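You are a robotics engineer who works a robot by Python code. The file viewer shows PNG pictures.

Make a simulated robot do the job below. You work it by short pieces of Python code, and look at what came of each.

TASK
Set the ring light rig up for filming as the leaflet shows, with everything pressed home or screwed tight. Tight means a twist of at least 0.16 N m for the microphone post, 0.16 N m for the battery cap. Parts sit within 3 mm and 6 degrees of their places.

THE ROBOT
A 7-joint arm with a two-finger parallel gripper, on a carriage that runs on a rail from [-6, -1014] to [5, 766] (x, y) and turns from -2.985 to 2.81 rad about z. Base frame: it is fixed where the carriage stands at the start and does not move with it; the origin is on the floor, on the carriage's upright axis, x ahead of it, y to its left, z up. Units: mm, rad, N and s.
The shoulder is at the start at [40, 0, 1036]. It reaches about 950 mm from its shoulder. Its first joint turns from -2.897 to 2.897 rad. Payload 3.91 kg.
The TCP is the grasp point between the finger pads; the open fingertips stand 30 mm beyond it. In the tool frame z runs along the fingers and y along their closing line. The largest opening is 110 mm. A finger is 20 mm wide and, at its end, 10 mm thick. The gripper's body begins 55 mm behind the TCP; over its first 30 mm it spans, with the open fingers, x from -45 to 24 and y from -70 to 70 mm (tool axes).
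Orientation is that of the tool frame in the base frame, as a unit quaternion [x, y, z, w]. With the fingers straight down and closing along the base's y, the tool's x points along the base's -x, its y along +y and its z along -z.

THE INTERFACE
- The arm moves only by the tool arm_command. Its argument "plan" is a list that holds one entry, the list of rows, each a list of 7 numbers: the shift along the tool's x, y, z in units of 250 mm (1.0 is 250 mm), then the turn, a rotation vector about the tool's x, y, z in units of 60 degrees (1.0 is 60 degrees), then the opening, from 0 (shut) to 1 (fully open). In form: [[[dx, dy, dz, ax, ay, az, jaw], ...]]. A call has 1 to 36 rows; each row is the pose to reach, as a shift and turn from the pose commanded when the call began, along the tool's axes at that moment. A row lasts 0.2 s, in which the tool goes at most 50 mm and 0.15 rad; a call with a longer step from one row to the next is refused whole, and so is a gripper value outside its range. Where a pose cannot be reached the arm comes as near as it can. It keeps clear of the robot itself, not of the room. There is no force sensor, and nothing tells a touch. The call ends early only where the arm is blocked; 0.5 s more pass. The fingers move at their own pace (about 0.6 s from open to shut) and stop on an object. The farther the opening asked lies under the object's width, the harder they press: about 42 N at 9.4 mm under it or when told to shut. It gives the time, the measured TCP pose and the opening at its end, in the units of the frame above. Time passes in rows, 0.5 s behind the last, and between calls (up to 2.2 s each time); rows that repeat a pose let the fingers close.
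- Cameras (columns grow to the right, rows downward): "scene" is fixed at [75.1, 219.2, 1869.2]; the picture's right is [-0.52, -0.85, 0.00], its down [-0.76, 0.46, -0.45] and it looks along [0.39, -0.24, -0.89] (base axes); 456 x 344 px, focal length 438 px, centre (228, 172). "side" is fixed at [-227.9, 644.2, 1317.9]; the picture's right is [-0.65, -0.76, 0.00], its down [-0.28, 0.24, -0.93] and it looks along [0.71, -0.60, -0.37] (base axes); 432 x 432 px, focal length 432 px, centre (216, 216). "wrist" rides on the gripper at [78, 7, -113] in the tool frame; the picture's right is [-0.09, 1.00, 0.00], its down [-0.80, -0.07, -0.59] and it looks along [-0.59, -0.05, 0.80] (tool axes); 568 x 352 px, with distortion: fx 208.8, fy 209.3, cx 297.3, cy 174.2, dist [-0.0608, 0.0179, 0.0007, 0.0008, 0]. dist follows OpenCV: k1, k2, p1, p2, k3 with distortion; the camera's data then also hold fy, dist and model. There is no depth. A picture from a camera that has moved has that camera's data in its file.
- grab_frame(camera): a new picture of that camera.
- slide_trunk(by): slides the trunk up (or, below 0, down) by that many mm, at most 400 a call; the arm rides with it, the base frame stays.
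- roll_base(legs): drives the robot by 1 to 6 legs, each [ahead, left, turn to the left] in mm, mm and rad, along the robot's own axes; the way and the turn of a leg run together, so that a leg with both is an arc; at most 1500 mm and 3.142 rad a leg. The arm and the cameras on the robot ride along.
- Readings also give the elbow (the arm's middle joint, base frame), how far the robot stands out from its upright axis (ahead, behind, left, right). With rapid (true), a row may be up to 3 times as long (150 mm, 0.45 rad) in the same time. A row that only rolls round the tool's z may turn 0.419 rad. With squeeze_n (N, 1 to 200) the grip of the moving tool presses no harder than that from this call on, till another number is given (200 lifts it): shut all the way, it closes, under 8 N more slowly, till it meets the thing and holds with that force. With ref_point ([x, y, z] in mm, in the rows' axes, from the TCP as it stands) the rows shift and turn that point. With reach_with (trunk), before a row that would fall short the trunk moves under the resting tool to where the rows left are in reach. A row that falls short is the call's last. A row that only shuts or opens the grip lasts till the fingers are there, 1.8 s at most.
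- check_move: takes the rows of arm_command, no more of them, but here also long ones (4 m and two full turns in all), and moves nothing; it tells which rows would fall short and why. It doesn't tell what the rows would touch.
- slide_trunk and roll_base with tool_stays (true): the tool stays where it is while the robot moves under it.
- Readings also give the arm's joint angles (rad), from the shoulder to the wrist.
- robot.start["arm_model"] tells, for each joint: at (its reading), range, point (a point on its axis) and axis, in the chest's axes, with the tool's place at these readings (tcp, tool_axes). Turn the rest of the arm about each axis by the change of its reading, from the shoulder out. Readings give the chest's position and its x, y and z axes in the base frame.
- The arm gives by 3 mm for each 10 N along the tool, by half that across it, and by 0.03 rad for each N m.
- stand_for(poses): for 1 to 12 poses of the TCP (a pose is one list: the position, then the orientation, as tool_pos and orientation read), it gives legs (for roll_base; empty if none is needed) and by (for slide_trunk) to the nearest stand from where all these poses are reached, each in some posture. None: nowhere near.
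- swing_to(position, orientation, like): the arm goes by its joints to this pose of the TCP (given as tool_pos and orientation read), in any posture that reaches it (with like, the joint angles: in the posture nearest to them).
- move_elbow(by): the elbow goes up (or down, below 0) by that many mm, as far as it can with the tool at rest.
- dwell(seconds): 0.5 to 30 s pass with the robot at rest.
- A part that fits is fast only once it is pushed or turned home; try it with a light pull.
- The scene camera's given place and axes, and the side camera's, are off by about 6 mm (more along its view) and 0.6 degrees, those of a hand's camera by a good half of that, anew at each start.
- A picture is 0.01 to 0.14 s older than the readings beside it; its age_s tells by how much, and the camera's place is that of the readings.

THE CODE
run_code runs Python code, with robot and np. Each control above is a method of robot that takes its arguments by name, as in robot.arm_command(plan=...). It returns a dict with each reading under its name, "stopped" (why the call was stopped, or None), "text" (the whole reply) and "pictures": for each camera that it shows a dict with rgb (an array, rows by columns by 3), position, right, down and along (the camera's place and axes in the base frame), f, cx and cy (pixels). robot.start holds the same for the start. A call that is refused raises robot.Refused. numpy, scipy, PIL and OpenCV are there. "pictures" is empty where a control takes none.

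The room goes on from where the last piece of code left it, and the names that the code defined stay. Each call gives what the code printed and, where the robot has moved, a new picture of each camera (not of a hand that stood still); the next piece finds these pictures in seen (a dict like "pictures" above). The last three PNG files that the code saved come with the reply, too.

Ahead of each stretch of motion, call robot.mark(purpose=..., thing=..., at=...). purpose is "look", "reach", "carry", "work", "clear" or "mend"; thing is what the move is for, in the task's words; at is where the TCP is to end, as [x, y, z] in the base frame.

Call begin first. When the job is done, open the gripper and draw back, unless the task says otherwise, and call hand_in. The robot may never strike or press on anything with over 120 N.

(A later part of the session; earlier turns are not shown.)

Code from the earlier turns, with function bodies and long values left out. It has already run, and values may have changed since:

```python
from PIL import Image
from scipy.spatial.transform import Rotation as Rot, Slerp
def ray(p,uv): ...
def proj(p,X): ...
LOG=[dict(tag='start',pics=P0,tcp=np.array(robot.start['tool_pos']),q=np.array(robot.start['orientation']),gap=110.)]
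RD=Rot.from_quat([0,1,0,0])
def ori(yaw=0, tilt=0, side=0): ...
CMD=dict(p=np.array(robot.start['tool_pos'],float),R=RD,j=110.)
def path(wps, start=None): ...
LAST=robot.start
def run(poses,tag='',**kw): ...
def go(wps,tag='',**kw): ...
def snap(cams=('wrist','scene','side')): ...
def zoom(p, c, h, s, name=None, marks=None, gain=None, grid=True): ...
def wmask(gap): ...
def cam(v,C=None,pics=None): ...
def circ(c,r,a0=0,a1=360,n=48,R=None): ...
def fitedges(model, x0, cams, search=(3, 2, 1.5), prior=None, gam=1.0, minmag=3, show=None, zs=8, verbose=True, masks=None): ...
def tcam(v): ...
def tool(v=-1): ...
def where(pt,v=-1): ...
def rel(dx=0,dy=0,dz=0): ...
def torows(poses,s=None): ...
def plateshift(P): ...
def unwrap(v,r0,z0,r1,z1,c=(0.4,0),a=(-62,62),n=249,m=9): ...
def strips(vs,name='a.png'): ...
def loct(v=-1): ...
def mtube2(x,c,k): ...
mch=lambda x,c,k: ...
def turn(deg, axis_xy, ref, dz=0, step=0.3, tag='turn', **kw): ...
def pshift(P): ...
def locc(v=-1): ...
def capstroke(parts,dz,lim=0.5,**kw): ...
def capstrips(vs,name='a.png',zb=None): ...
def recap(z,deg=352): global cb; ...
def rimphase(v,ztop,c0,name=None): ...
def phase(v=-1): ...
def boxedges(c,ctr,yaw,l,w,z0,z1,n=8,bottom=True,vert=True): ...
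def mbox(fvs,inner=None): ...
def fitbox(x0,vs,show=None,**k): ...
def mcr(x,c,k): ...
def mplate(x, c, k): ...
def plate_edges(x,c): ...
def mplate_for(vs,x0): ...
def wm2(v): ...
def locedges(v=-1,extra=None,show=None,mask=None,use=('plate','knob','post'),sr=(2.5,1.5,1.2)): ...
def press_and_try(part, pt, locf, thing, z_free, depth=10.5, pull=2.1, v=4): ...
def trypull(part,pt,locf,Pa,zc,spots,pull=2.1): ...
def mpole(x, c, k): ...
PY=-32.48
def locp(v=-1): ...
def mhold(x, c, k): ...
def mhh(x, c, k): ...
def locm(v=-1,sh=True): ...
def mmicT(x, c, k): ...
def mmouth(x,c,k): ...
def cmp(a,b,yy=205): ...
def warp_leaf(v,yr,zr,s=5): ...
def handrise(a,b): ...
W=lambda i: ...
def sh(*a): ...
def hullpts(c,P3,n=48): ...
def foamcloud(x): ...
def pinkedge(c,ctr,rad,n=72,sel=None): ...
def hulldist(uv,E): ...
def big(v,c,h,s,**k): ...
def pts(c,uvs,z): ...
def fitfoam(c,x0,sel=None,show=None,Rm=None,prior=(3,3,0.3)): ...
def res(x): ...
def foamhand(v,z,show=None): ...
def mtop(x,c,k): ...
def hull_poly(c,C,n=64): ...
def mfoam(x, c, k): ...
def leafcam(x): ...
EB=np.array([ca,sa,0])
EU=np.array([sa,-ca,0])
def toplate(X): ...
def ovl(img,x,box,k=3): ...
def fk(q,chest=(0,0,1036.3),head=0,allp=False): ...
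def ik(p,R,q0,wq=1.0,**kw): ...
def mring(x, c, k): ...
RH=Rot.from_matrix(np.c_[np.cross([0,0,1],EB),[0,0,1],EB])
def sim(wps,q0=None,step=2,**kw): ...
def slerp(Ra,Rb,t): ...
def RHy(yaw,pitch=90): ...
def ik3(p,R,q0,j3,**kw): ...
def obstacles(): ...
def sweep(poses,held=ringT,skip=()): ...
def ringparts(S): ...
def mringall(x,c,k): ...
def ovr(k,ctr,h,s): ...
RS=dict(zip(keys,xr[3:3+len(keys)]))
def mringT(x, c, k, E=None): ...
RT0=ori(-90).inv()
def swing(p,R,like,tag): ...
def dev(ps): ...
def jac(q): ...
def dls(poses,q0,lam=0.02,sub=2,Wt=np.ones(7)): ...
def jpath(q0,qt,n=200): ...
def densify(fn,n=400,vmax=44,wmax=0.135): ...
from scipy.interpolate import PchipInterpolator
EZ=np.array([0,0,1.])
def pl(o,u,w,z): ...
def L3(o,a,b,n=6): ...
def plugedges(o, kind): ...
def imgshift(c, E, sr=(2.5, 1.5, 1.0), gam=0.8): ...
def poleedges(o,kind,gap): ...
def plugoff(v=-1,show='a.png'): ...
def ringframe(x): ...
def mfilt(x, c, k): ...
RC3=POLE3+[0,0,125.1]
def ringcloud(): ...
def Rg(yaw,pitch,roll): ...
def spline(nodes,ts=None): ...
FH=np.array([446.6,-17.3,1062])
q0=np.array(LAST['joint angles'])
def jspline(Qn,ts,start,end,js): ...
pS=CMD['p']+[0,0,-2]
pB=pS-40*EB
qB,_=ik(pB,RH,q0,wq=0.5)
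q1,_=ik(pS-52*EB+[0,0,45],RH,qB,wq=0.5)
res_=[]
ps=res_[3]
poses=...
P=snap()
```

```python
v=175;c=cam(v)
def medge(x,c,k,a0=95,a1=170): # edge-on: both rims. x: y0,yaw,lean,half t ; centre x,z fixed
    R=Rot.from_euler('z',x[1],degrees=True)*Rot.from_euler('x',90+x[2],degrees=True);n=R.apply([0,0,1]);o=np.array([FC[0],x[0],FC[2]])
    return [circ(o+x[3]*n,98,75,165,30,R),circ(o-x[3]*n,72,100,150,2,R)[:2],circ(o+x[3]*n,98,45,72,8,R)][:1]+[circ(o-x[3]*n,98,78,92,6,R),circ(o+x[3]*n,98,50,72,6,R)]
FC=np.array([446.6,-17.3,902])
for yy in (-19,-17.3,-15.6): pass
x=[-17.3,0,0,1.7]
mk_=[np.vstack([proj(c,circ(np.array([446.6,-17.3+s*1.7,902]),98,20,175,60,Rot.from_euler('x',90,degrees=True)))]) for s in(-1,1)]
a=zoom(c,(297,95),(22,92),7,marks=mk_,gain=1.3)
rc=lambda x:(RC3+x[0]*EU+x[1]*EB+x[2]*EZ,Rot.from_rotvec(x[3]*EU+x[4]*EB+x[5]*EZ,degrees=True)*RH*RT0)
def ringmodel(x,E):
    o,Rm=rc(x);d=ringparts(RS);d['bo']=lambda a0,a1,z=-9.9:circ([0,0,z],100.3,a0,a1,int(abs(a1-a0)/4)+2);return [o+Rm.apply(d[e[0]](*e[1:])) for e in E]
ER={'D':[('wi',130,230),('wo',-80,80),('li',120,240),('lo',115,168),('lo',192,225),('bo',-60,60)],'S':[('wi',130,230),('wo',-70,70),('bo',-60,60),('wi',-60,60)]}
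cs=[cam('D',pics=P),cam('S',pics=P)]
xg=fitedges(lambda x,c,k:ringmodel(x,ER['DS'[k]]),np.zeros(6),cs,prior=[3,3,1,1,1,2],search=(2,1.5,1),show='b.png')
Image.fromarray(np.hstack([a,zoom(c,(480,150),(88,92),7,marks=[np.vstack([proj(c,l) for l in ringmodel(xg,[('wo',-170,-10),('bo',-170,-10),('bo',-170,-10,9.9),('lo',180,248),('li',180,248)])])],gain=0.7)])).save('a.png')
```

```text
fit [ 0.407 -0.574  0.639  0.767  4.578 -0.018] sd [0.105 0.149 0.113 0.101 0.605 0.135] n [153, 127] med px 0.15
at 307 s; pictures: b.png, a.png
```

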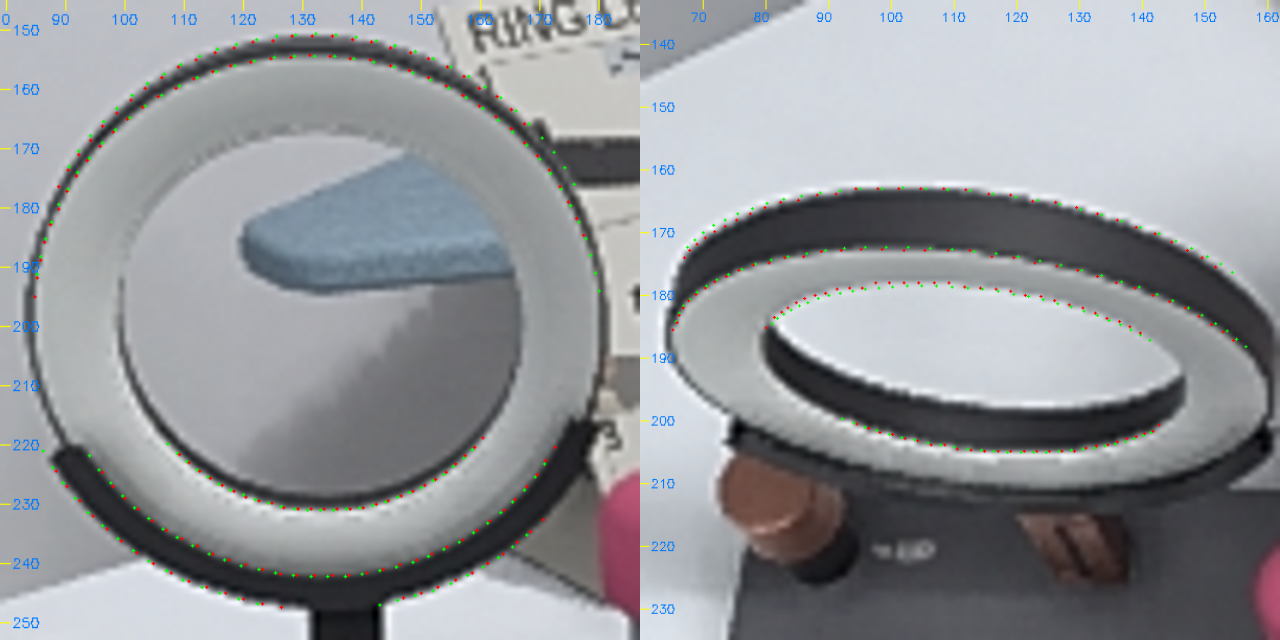

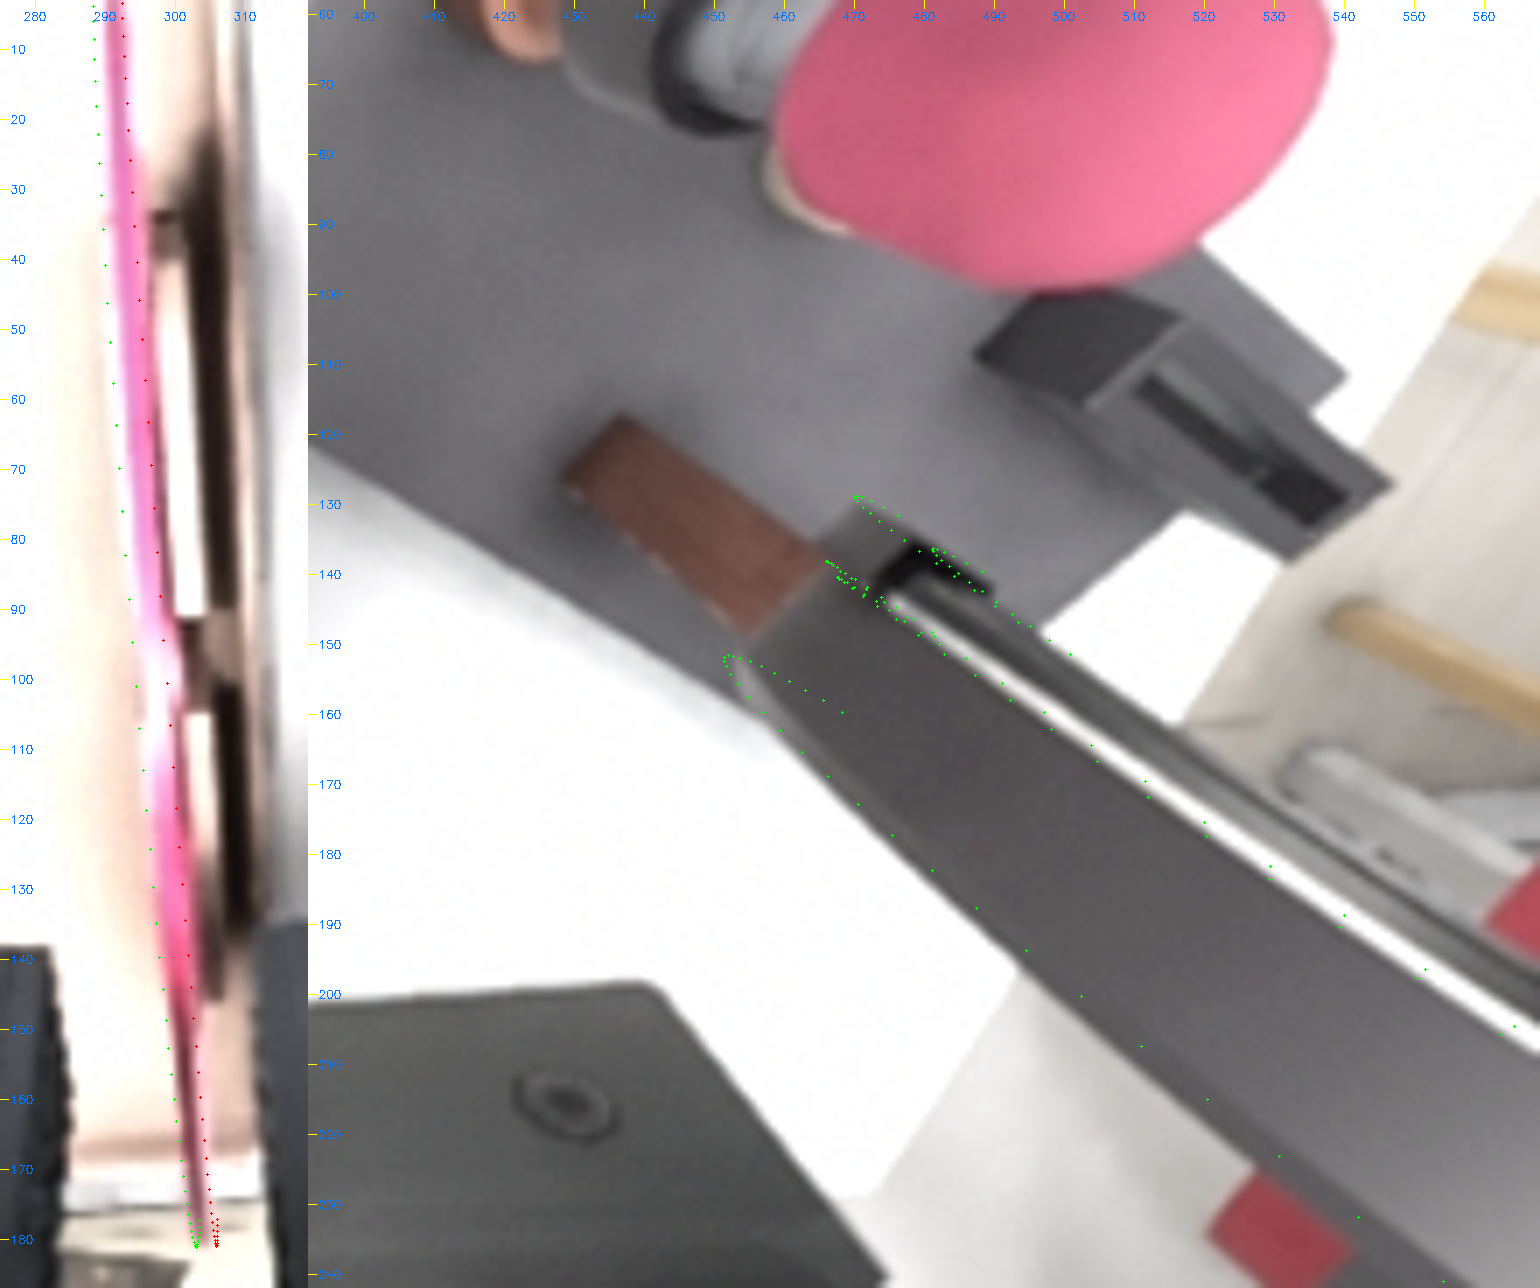

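```python
c=cam(175);o,Rm=rc([0.4,-0.5,0.3,0.3,0,0])
zoom(c,(482,143),(18,14),36,'a.png',gain=0.6)
def endplane(uv,al=68):
    er=np.array([-np.cos(np.radians(al)),-np.sin(np.radians(al)),0]);n=np.cross(er,[0,0,1])
    a,d=ray(c,uv);a=Rm.inv().apply(a-o);d=Rm.inv().apply(d);X=a-d*(a@n)/(d@n);return round(X@er,1),round(X[2],1)
for nm,uv in dict(outer_front=(479,135),outer_back=(472,141.5),slot_floor_lip=(479.3,138.7),slot_floor_face=(475.3,142.3),lip_in_front=(490.5,142),lip_in_back=(488.5,144)).items(): print(nm,endplane(uv))
# filter: centre line of the pink streak, row by row
a=c['rgb'].astype(float);q=np.clip(a[...,0]-a[...,1]-12,0,None);out=[]
for r_ in list(range(2,22,4))+list(range(50,86,6))+list(range(114,140,5))+list(range(150,178,6)):
    u0=proj(c,np.array([446.6,-17,1000]))[0];us=np.arange(286,308);w_=q[r_,286:308];w_=np.where(w_>0.3*w_.max(),w_,0);uc=(w_*(us+.5)).sum()/w_.sum()
    o_,d_=ray(c,(uc,r_+.5));oo=(o_-[446.6,0,902])[[0,2]];dd=d_[[0,2]];b=oo@dd/(dd@dd);disc=b*b-(oo@oo-98**2)/(dd@dd)
    if disc>0: X=o_+d_*(-b-np.sqrt(disc));out.append([*X,w_.sum()/w_.max()*np.linalg.norm(X-o_)/209])
out=np.array(out);print(out.round(1));k=np.polyfit(out[:,0]-446.6,out[:,1],1);print(np.degrees(k[0]),k[1])
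```

```text
outer_front (np.float64(103.6), np.float64(17.8))
outer_back (np.float64(103.6), np.float64(10.3))
slot_floor_lip (np.float64(100.9), np.float64(15.5))
slot_floor_face (np.float64(100.9), np.float64(11.3))
lip_in_front (np.float64(91.5), np.float64(18.4))
lip_in_back (np.float64(91.3), np.float64(16.2))
[[ 354.   -16.4  934.2    2.6]
 [ 357.2  -16.5  942.2    2.6]
 [ 360.2  -16.4  948.2    2.9]
 [ 362.9  -16.7  953.     2.5]
 [ 365.6  -16.6  957.2    2.7]
 [ 386.   -15.9  979.     3.8]
 [ 389.7  -15.8  981.8    3.5]
 [ 393.4  -16.   984.3    3.4]
 [ 397.2  -16.1  986.6    3.6]
 [ 401.   -16.   988.8    3.1]
 [ 404.9  -16.2  990.7    3.1]
 [ 428.5  -15.8  998.3    3.1]
 [ 432.4  -16.1  999.     4.2]
 [ 436.4  -15.9  999.5    4.3]
 [ 440.5  -16.3  999.8    4.8]
 [ 444.9  -16.5 1000.     4.5]
 [ 449.5  -16.5 1000.     3.9]
 [ 460.6  -16.2  999.     4.1]
 [ 467.6  -15.7  997.7    4.6]
 [ 475.3  -16.1  995.7    4.5]
 [ 484.2  -17.2  992.5    3.9]
 [ 495.6  -17.5  986.8    2.9]]
-0.12455998033549326 -16.34255357998127
at 307 s; pictures: a.png
```

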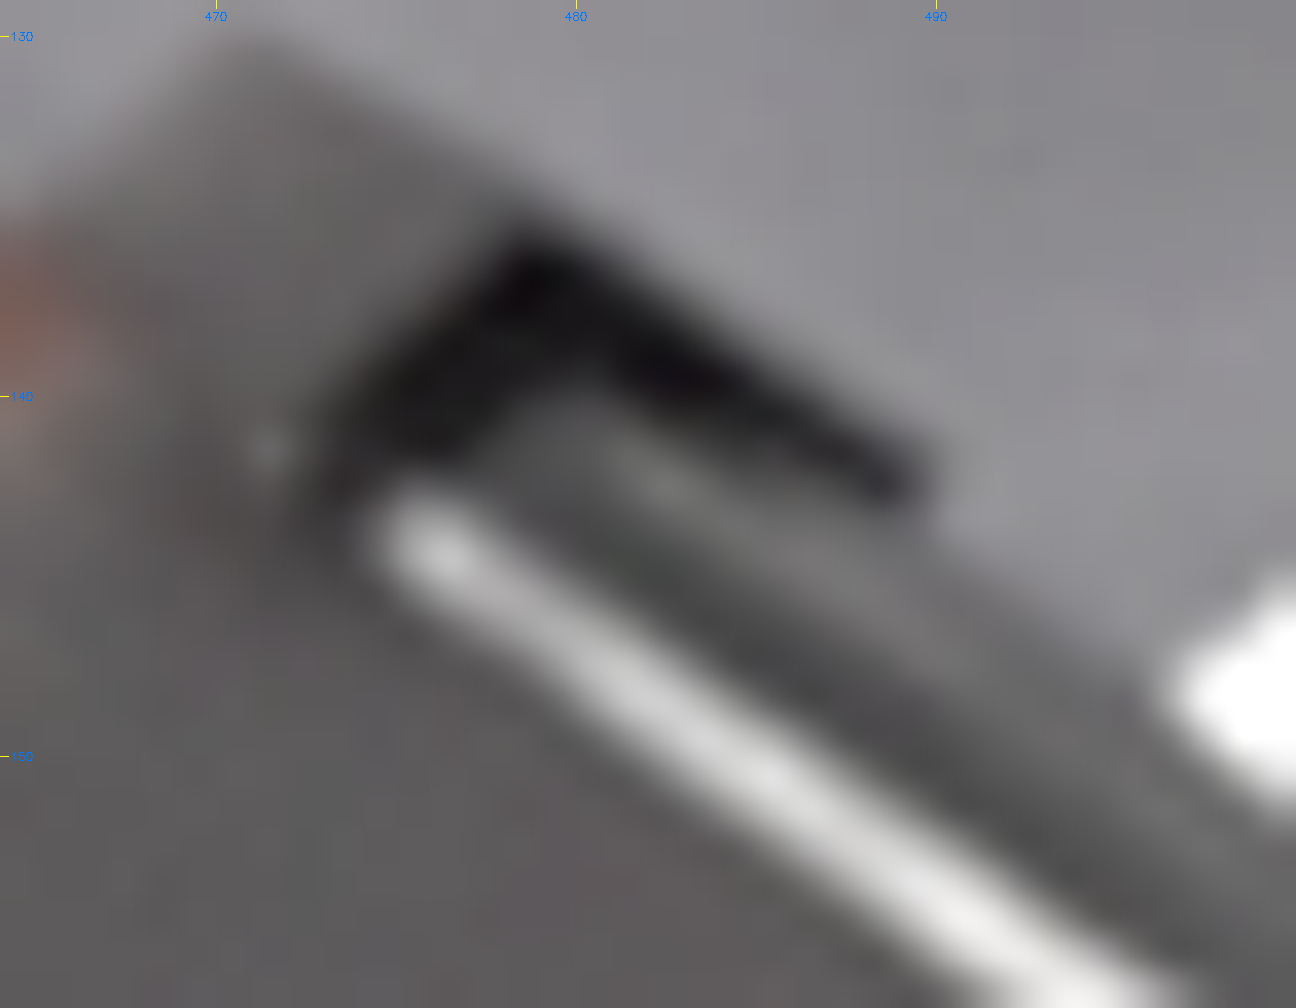

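```python
RFi=ori(-0.1)
go([dict(p=[446.3,-16.0,1030],R=RFi,v=10,b=3),dict(p=[446.3,-16.0,1022],v=4)],'filter pre')
P=snap();v=len(LOG)-1
def streak(c,cen,rows,lo=286,hi=310,R=None):
    a=c['rgb'].astype(float);q=np.clip(a[...,0]-a[...,1]-12,0,None);out=[]
    for r_ in rows:
        us=np.arange(lo,hi);w_=q[r_,lo:hi];w_=np.where(w_>0.4*w_.max(),w_,0);uc=(w_*(us+.5)).sum()/w_.sum()
        o_,d_=ray(c,(uc,r_+.5));oo=(o_-cen)[[0,2]];dd=d_[[0,2]];b=oo@dd/(dd@dd);disc=b*b-(oo@oo-98.6**2)/(dd@dd)
        if disc>0: out.append(o_+d_*(-b-np.sqrt(disc)))
    return np.array(out)
p,R=tool(v);cen=R.inv().apply(np.array([446.6,-16.5,902])-p);print(cen)
print(streak(tcam(v),cen,list(range(2,190,12))).round(1))
zoom(P['wrist'],(297,110),(60,105),6,'a.png',gain=1.0)
cD=cam('D',pics=P)
zoom(cD,(243,195),(25,20),20,'b.png',marks=[proj(cD,circ([446.6,-16.5,902],98.6,40,140,30,Rot.from_euler('x',90,degrees=True))),proj(cD,p+R.apply([[x,y,30] for x in(-10,10) for y in(-10,10,20)]))])
```

```text
[176] filter pre t=308.2 tcp=[ 447.3  -17.2 1021.4] err=[ 1.  -1.2 -0.6] rerr(deg)=[-0.    -0.344 -0.015] gap=19.8 stopped=None J=[-0.864, 0.257, -1.025, 2.051, 0.267, 0.969, -0.297]
[  1.239   0.963 119.247]
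[[ 92.6   1.4  82. ]
 [ 84.8   1.   66.9]
 [ 77.8   1.1  57.1]
 [ 71.1   1.6  49.7]
 [ 64.6   1.7  43.7]
 [ 58.1   1.5  38.7]
 [ 51.6   1.1  34.5]
 [ 45.    0.9  30.9]
 [ 38.    2.3  27.8]
 [ 30.8   3.3  25.2]
 [ 23.3   1.7  23.1]
 [ 15.1   1.4  21.6]
 [  6.1   1.5  20.8]
 [ -4.    2.   20.8]
 [-15.9   1.7  22.2]
 [-31.    0.8  26.1]]
at 308 s; pictures: scene, wrist, side, a.png, b.png
```

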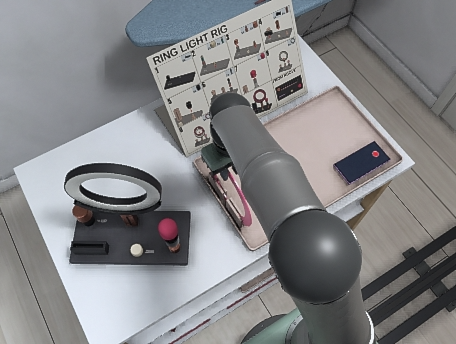

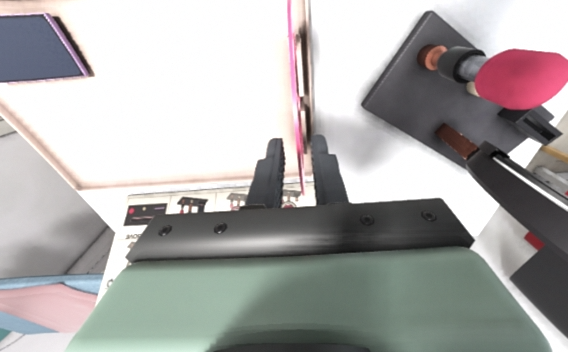

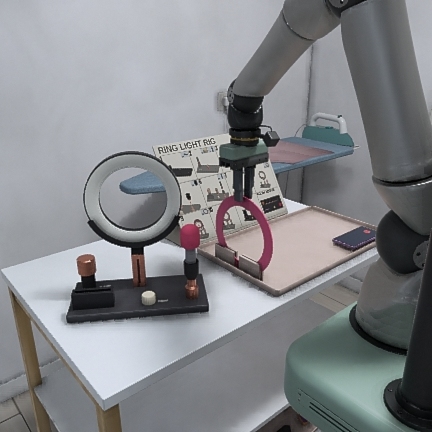

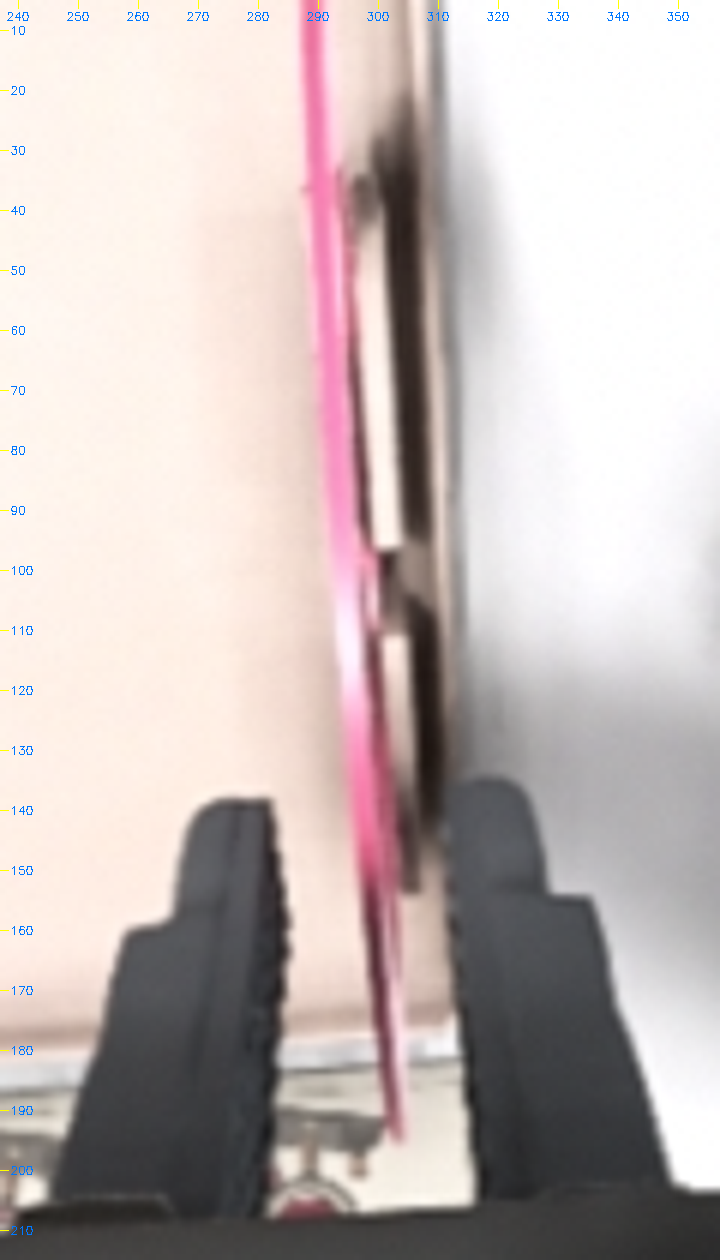

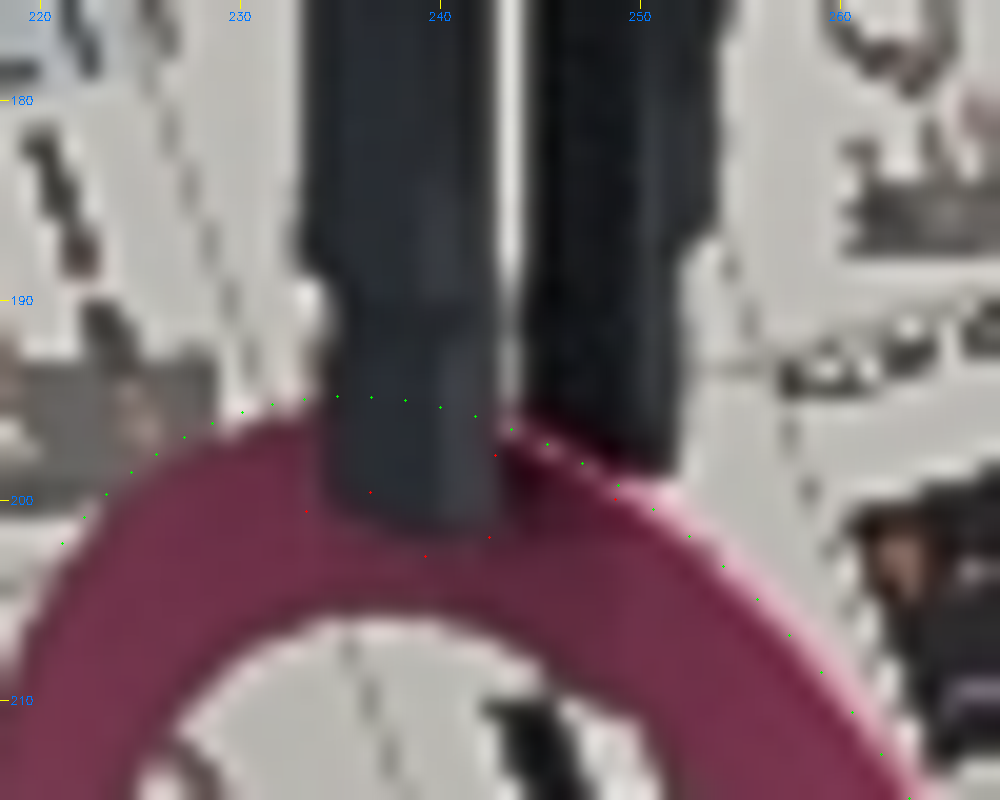

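```python
p=rel(dx=-0.5,dy=0.8,dz=-0.3)
run([(p,CMD['R'],12),(p,CMD['R'],6),(p,CMD['R'],0)],'filter grip')
P=snap();v=len(LOG)-1
p,R=tool(v);cen=R.inv().apply(np.array([446.6,-16.5,902])-p);print(cen)
print(streak(tcam(v),cen,list(range(2,130,12))).round(1))
zoom(P['wrist'],(297,110),(60,105),6,'a.png',gain=1.0)
cD=cam('D',pics=P)
zoom(cD,(243,195),(25,20),20,'b.png')
```

```text
[177] filter grip t=309.3 tcp=[ 445.7  -17.  1020.4] err=[-0.1 -1.8 -1.3] rerr(deg)=[-0.    -0.344 -0.015] gap=1.3 stopped=None J=[-0.867, 0.253, -1.025, 2.054, 0.264, 0.967, -0.291]
[  0.042   0.757 118.982]
[[93.   0.  86. ]
 [84.9  0.2 68.9]
 [77.9 -0.1 58.5]
 [71.1  1.1 50.6]
 [64.6  1.4 44.4]
 [58.1  0.8 39.3]
 [51.6  0.6 34.9]
 [45.   0.5 31.2]
 [38.   2.2 28. ]
 [30.7  3.2 25.3]
 [23.2  2.3 23.1]]
at 309 s; pictures: scene, wrist, side, a.png, b.png
```

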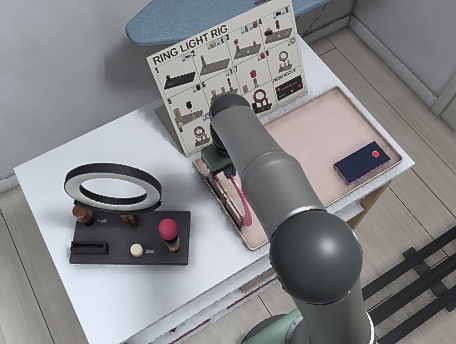

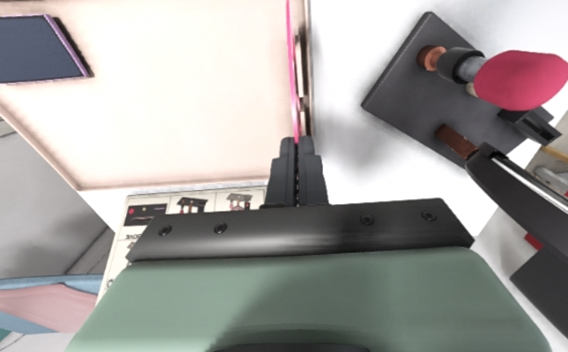

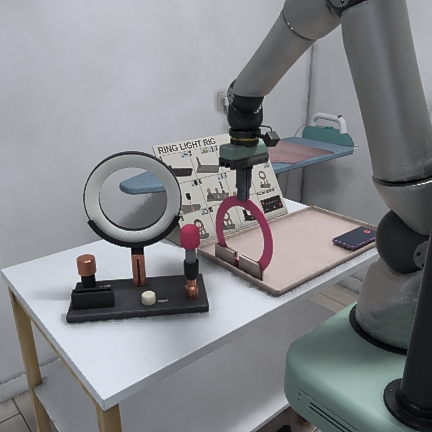

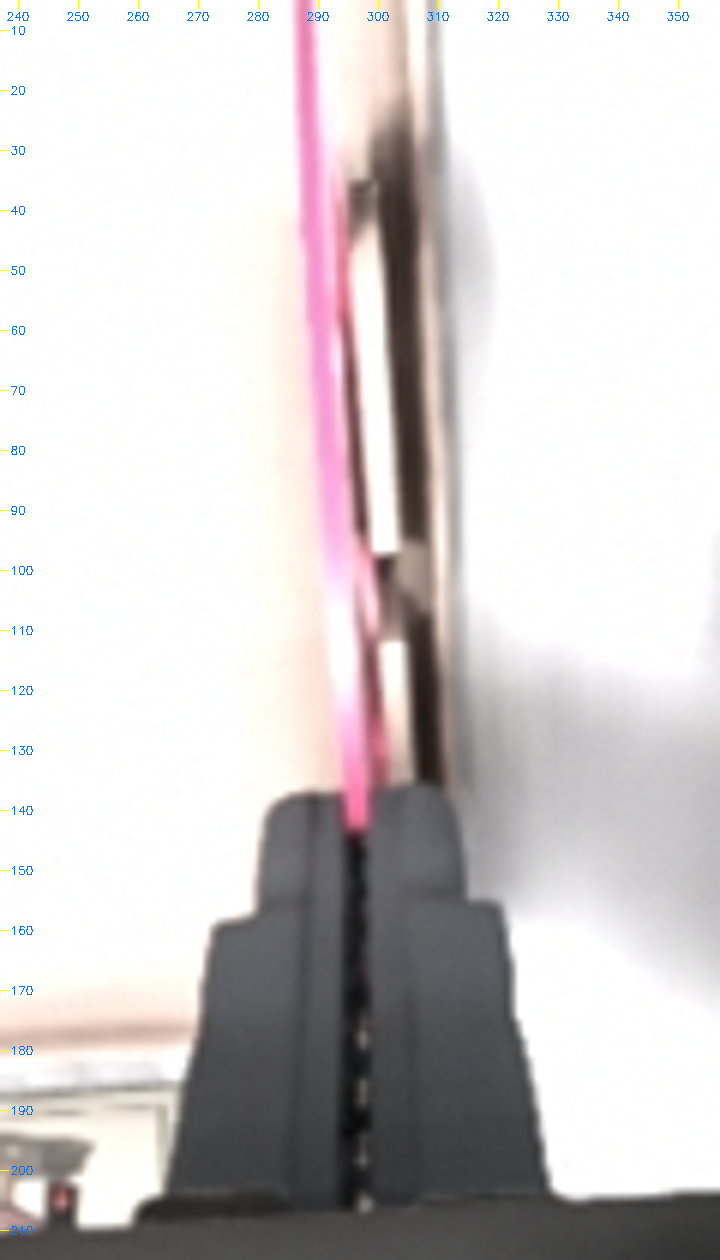

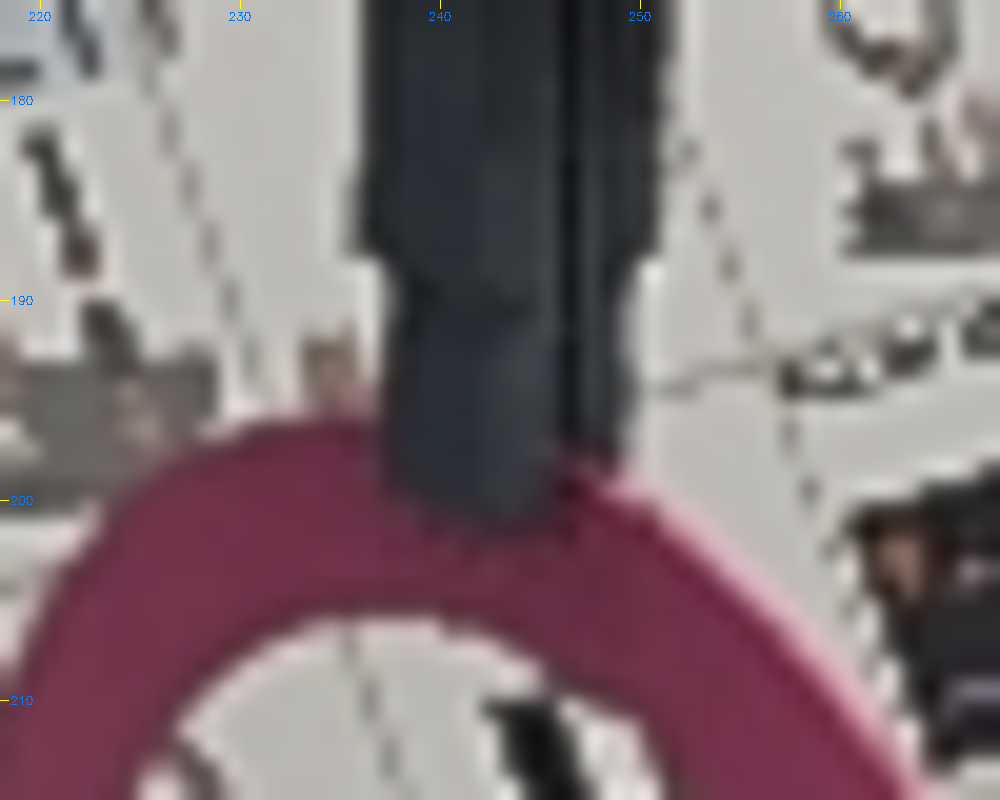

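```python
fcT=np.array([0,0,119.5]);RFf=ori(90+PY)
def uw(u,w,z): return np.array([502.5,237.4,0])+u*EU+w*EB+[0,0,z]
WR=34.65-0.5   # the ring's mid-plane
def ftcp(w,h,u=0.2): return uw(u,w,RC3[2]+h+119.5)
t=np.linspace(0,2*np.pi,90);filT=np.vstack([np.c_[r*np.cos(t),0*t,119.5+r*np.sin(t)] for r in(98.6,72)])
handT=np.array([[x,y,z] for x in(-45,-10,24) for y in(-70,-35,0,35,70) for z in(-55,-85,-120)]+[[x,y,z] for x in(50,78,105) for y in(-20,7,35) for z in(-92,-135)]+[[x,y,z] for x in(-10,10) for y in(-12,12) for z in(30,15,0,-30)]+[[55*np.cos(a),55*np.sin(a),z] for a in np.arange(0,6.2,0.6) for z in(-150,-205,-250)])
w=[dict(p=rel(dy=-0.8,dz=25),v=10,b=8),dict(p=rel(dy=-0.8,dz=75),v=22,b=22),dict(p=uw(225,-8,1215),R=ori(50),v=34,b=50,w=0.12),dict(p=uw(60,-15,1232),R=RFf,v=34,b=40),dict(p=ftcp(WR-28,52),v=22,b=12),dict(p=ftcp(WR-21,30),v=9)]
ps=path(w);print(len(ps),sweep([(p,R) for p,R,j in ps],held=filT,skip=('filter',)));Qs=dls(ps,LAST['joint angles']);print(Qs[-1].round(2),abs(np.diff(Qs,axis=0)).max())
print(sweep([(p,R) for p,R,j in ps[:-4]],held=filT,skip=('filter',)))
for p,R,j in ps: print(toplate(p)[0].round(0),round((R*RD.inv()).as_rotvec(degrees=True)[2]),end=' | ')
```

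```text
23 {'leaflet': (117, 0), 'mic': (19, 14), 'pole': (56, 22), 'cap': (92, 22), 'ring': (12, 22), 'table': (10, 0)}
[-1.03  0.45 -0.87  1.33  0.34  1.51 -0.81] 0.10693767352761693
{'leaflet': (117, 0), 'mic': (19, 14), 'pole': (97, 18), 'cap': (141, 18), 'ring': (25, 12), 'table': (10, 0)}
[244.  88. 212.] 0 | [244.  88. 222.] 0 | [244.  88. 236.] 0 | [244.  88. 258.] 0 | [243.  84. 278.] 1 | [241.  74. 295.] 7 | [239.  61. 311.] 14 | [236.  48. 326.] 21 | [234.  35. 342.] 27 | [231.  23. 358.] 34 | [227.  11. 372.] 41 | [218.   2. 384.] 47 | [197.  -7. 396.] 51 | [165. -11. 402.] 53 | [132. -12. 405.] 54 | [ 99. -13. 408.] 56 | [ 67. -13. 408.] 57 | [ 45.  -9. 402.] 58 | [ 26.  -3. 392.] 58 | [  9.   3. 382.] 58 | [  1.   8. 371.] 58 | [  0.  11. 363.] 58 | [  0.  13. 354.] 58 |
at 309 s; pictures: none, as the robot has not moved
```

```python
robot.mark(purpose='carry',thing='filter',at=[float(a) for a in ftcp(WR-12.6,12)])
w=[dict(p=rel(dy=-0.8,dz=25),v=10,b=8),dict(p=rel(dy=-0.8,dz=80),v=22,b=22),dict(p=uw(235,-12,1222),R=ori(54),v=34,b=50,w=0.12),dict(p=uw(60,-15,1236),R=RFf,v=34,b=40),dict(p=ftcp(WR-28,52),v=22,b=12),dict(p=ftcp(WR-21,30),v=9,hold=1)]
ps=path(w);print(sweep([(p,R) for p,R,j in ps[:-5]],held=filT,skip=('filter',)))
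go(w,'filter over ring')
P=snap();v=len(LOG)-1
zoom(P['wrist'],(290,105),(60,105),6,'a.png',gain=0.8)
Image.fromarray(np.hstack([zoom(cam('D',pics=P),(135,195),(65,75),6,gain=0.8),zoom(cam('S',pics=P),(115,190),(65,75),6,gain=0.8)])).save('b.png')
```

```text
{'leaflet': (117, 0), 'mic': (24, 15), 'pole': (99, 19), 'cap': (142, 19), 'ring': (28, 19), 'table': (10, 0)}
[178] filter over ring t=314.6 tcp=[ 514.8  229.  1172.6] err=[ 1.314 -1.17  -1.4  ] rerr(deg)=[0.256 0.01  0.222] gap=1.3 stopped=None J=[-1.037, 0.459, -0.88, 1.337, 0.353, 1.504, -0.822]
at 315 s; pictures: scene, wrist, side, a.png, b.png
```

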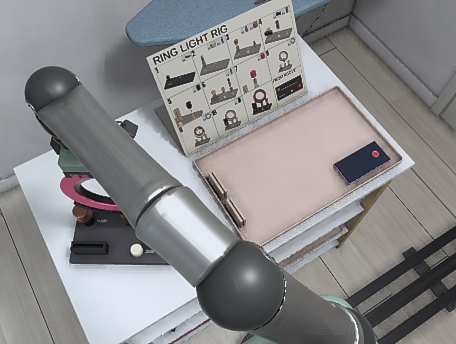

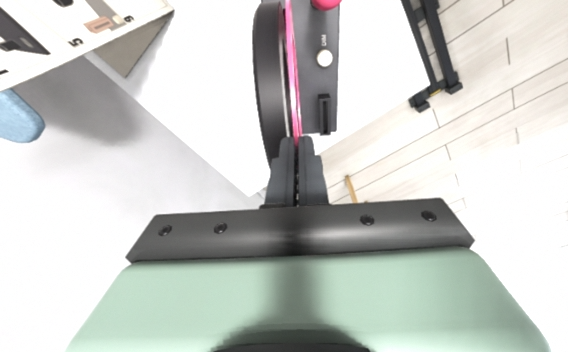

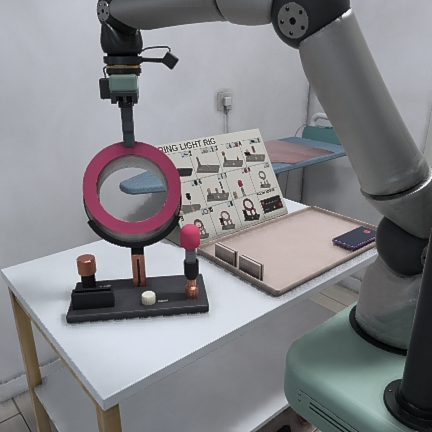

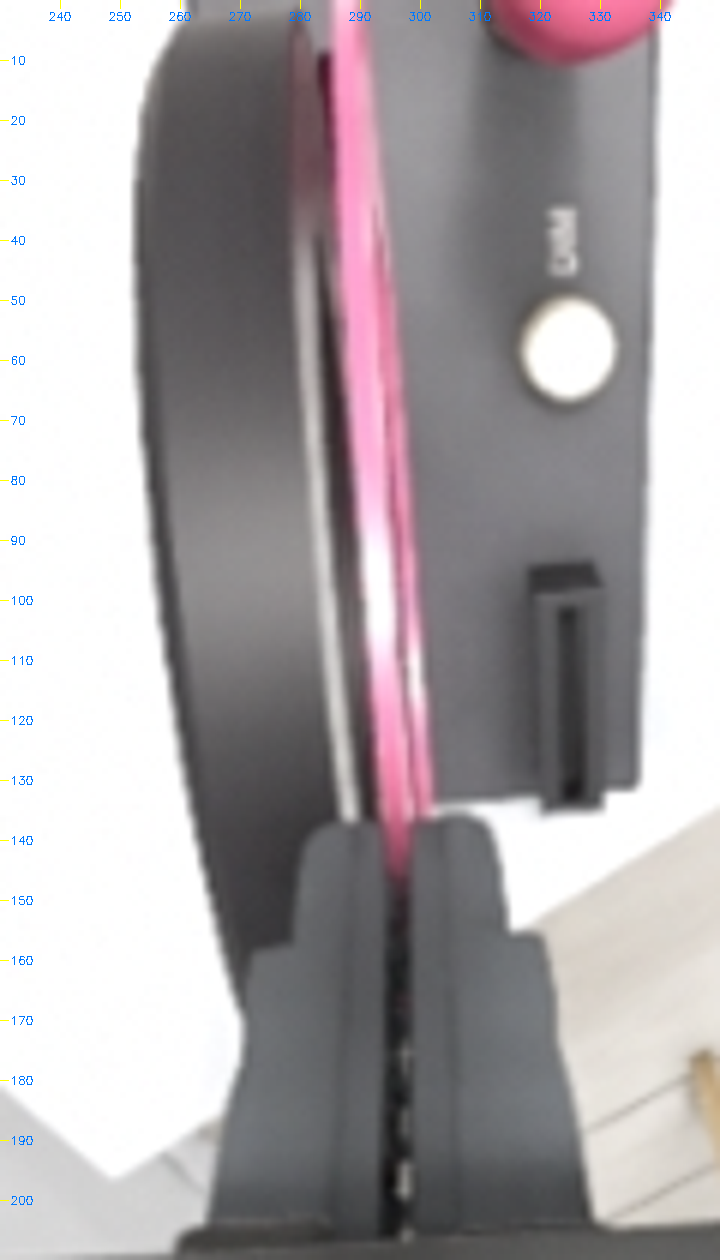

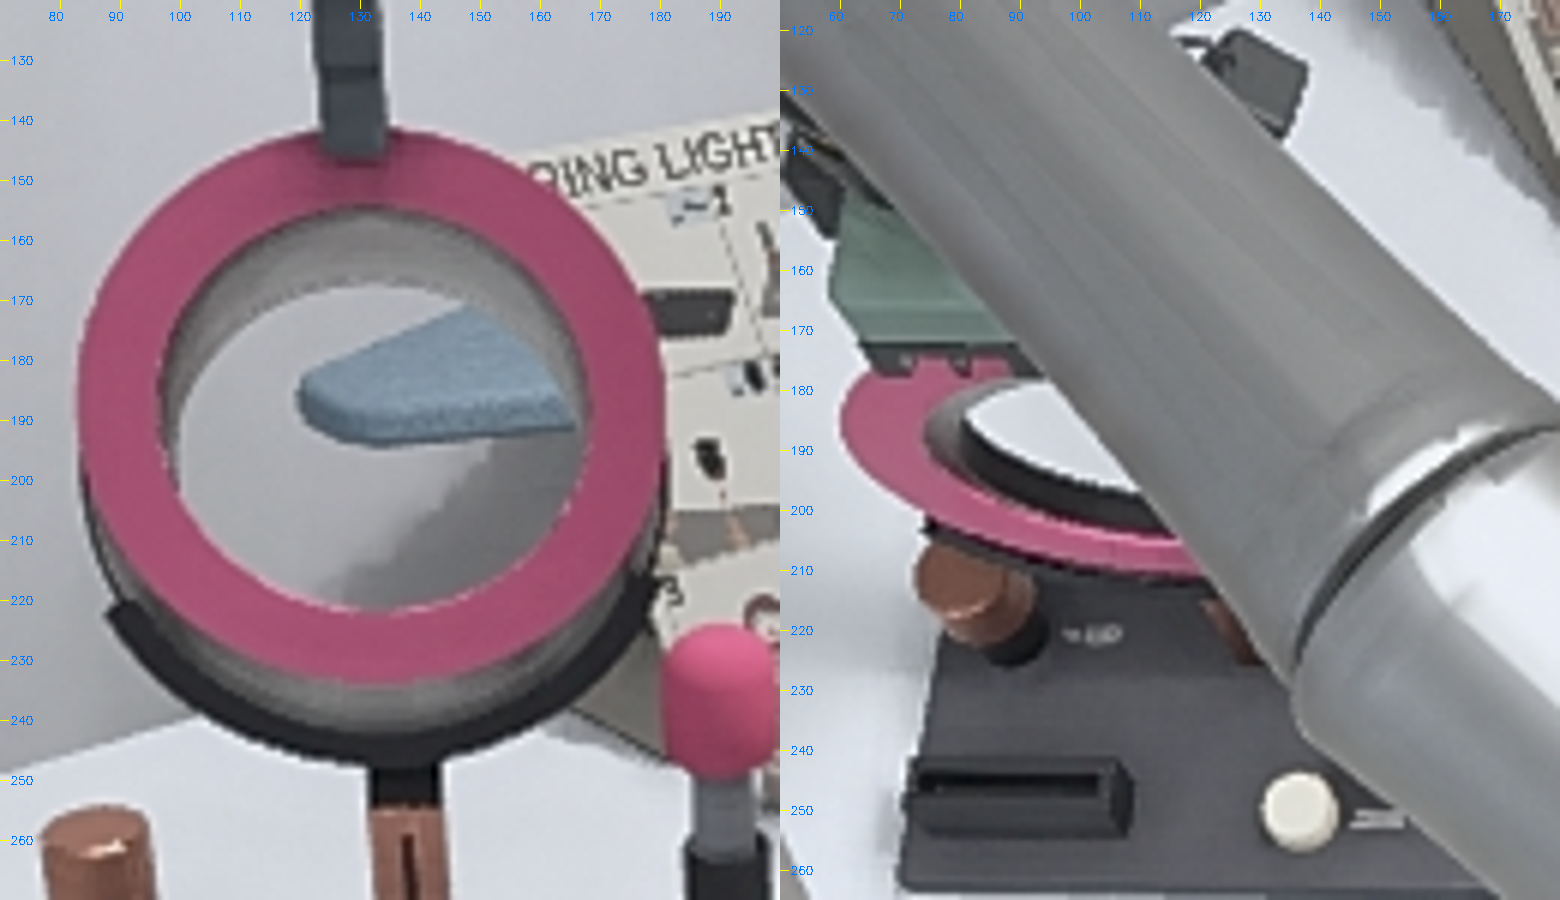

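```python
def arcs(o,Rm,spec): return [o+Rm.apply(np.c_[r*np.cos(t),w+0*t,r*np.sin(t)]) for r,w,a0,a1,n in spec for t in[np.radians(np.linspace(a0,a1,n))]]
RPL=Rot.from_matrix(np.c_[EU,EB,EZ])
def posed(x,o0): return o0+RPL.apply(x[:3]),RPL*Rot.from_rotvec([x[3],0,x[4]],degrees=True)
ring_w=[(100.3,9.9,15,110,24),(98,-9.9,45,92,16)]
ring_s=[(69.8,-9.9,230,310,14),(91.2,-19,215,325,18),(104.2,-19,205,255,10),(104.2,-19,285,315,6)]
fil_w=[(98.6,1.5,22,80,20),(98.6,-1.5,25,45,6),(72,-1.5,215,275,14)]
fil_s=[(98.6,1.5,10,75,12),(98.6,1.5,105,170,12),(98.6,-1.5,215,325,16),(72,-1.5,20,160,20),(72,-1.5,235,305,10)]
def filoff(v=-1,show='a.png',fw=None,fs=None):
    if v<0:v+=len(LOG)
    c=cam(v);cD=cam('D',pics=LOG[v]['pics']);m=wmask(LOG[v]['gap']);p,R=tool(v)
    xr_=fitedges(lambda x,c,k:arcs(*posed(x,RC3),[ring_w,ring_s][k]),[0.3,-0.5,0.3,0.3,0],[c,cD],prior=[1.5,3,1,.6,.6],search=(3,1.5,1),masks=[m,None],verbose=False,gam=0.8)
    o0=p+R.apply(fcT);rv=RPL.inv().apply((R*RFf.inv()).as_rotvec(degrees=True))
    xf_=fitedges(lambda x,c,k:arcs(*posed(x,o0),[fw or fil_w,fs or fil_s][k]),[0,0,0,rv[0],rv[2]],[c,cD],prior=[2,1,1.5,.5,.5],search=(2,1.5,1),masks=[m,None],verbose=False,gam=0.8)
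    orr,Rr=posed(xr_,RC3);of,Rf_=posed(xf_,o0)
    q=lambda a,r=98.6:Rr.inv().apply(of+Rf_.apply([r*np.cos(np.radians(a)),0,r*np.sin(np.radians(a))])-orr)
    print('ring',xr_,'filter',xf_,'tool turn',rv);print('filter centre in ring frame (right,back,up)',Rr.inv().apply(of-orr),' gap behind it: top,right,left,bottom',[round(-9.9-q(a)[1]-1.5,1) for a in(90,-25,205,270)],'tips above ring',round(where([0,0,30],v)[2]-orr[2]-100.4,1))
    a=zoom(c,(285,85),(45,85),7,gain=0.8,marks=[np.vstack([proj(c,l) for l in arcs(orr,Rr,ring_w)]),np.vstack([proj(c,l) for l in arcs(of,Rf_,fw or fil_w)])])
    b=zoom(cD,(132,195),(55,59),10,gain=0.8,marks=[np.vstack([proj(cD,l) for l in arcs(orr,Rr,ring_s)]),np.vstack([proj(cD,l) for l in arcs(of,Rf_,fs or fil_s)])])
    Image.fromarray(np.hstack([a[:1180],b])).save(show);return xr_,xf_
_=filoff()
```

```text
ring [ 1.235 -4.196  3.855 -1.897  0.903] filter [ 0.764 -0.001 -0.331 -0.246  0.184] tool turn [-0.11   0.135  0.251]
filter centre in ring frame (right,back,up) [  0.116 -16.421  23.82 ]  gap behind it: top,right,left,bottom [np.float64(7.9), np.float64(4.9), np.float64(2.7), np.float64(2.2)] tips above ring 13.8
at 315 s; pictures: a.png
```

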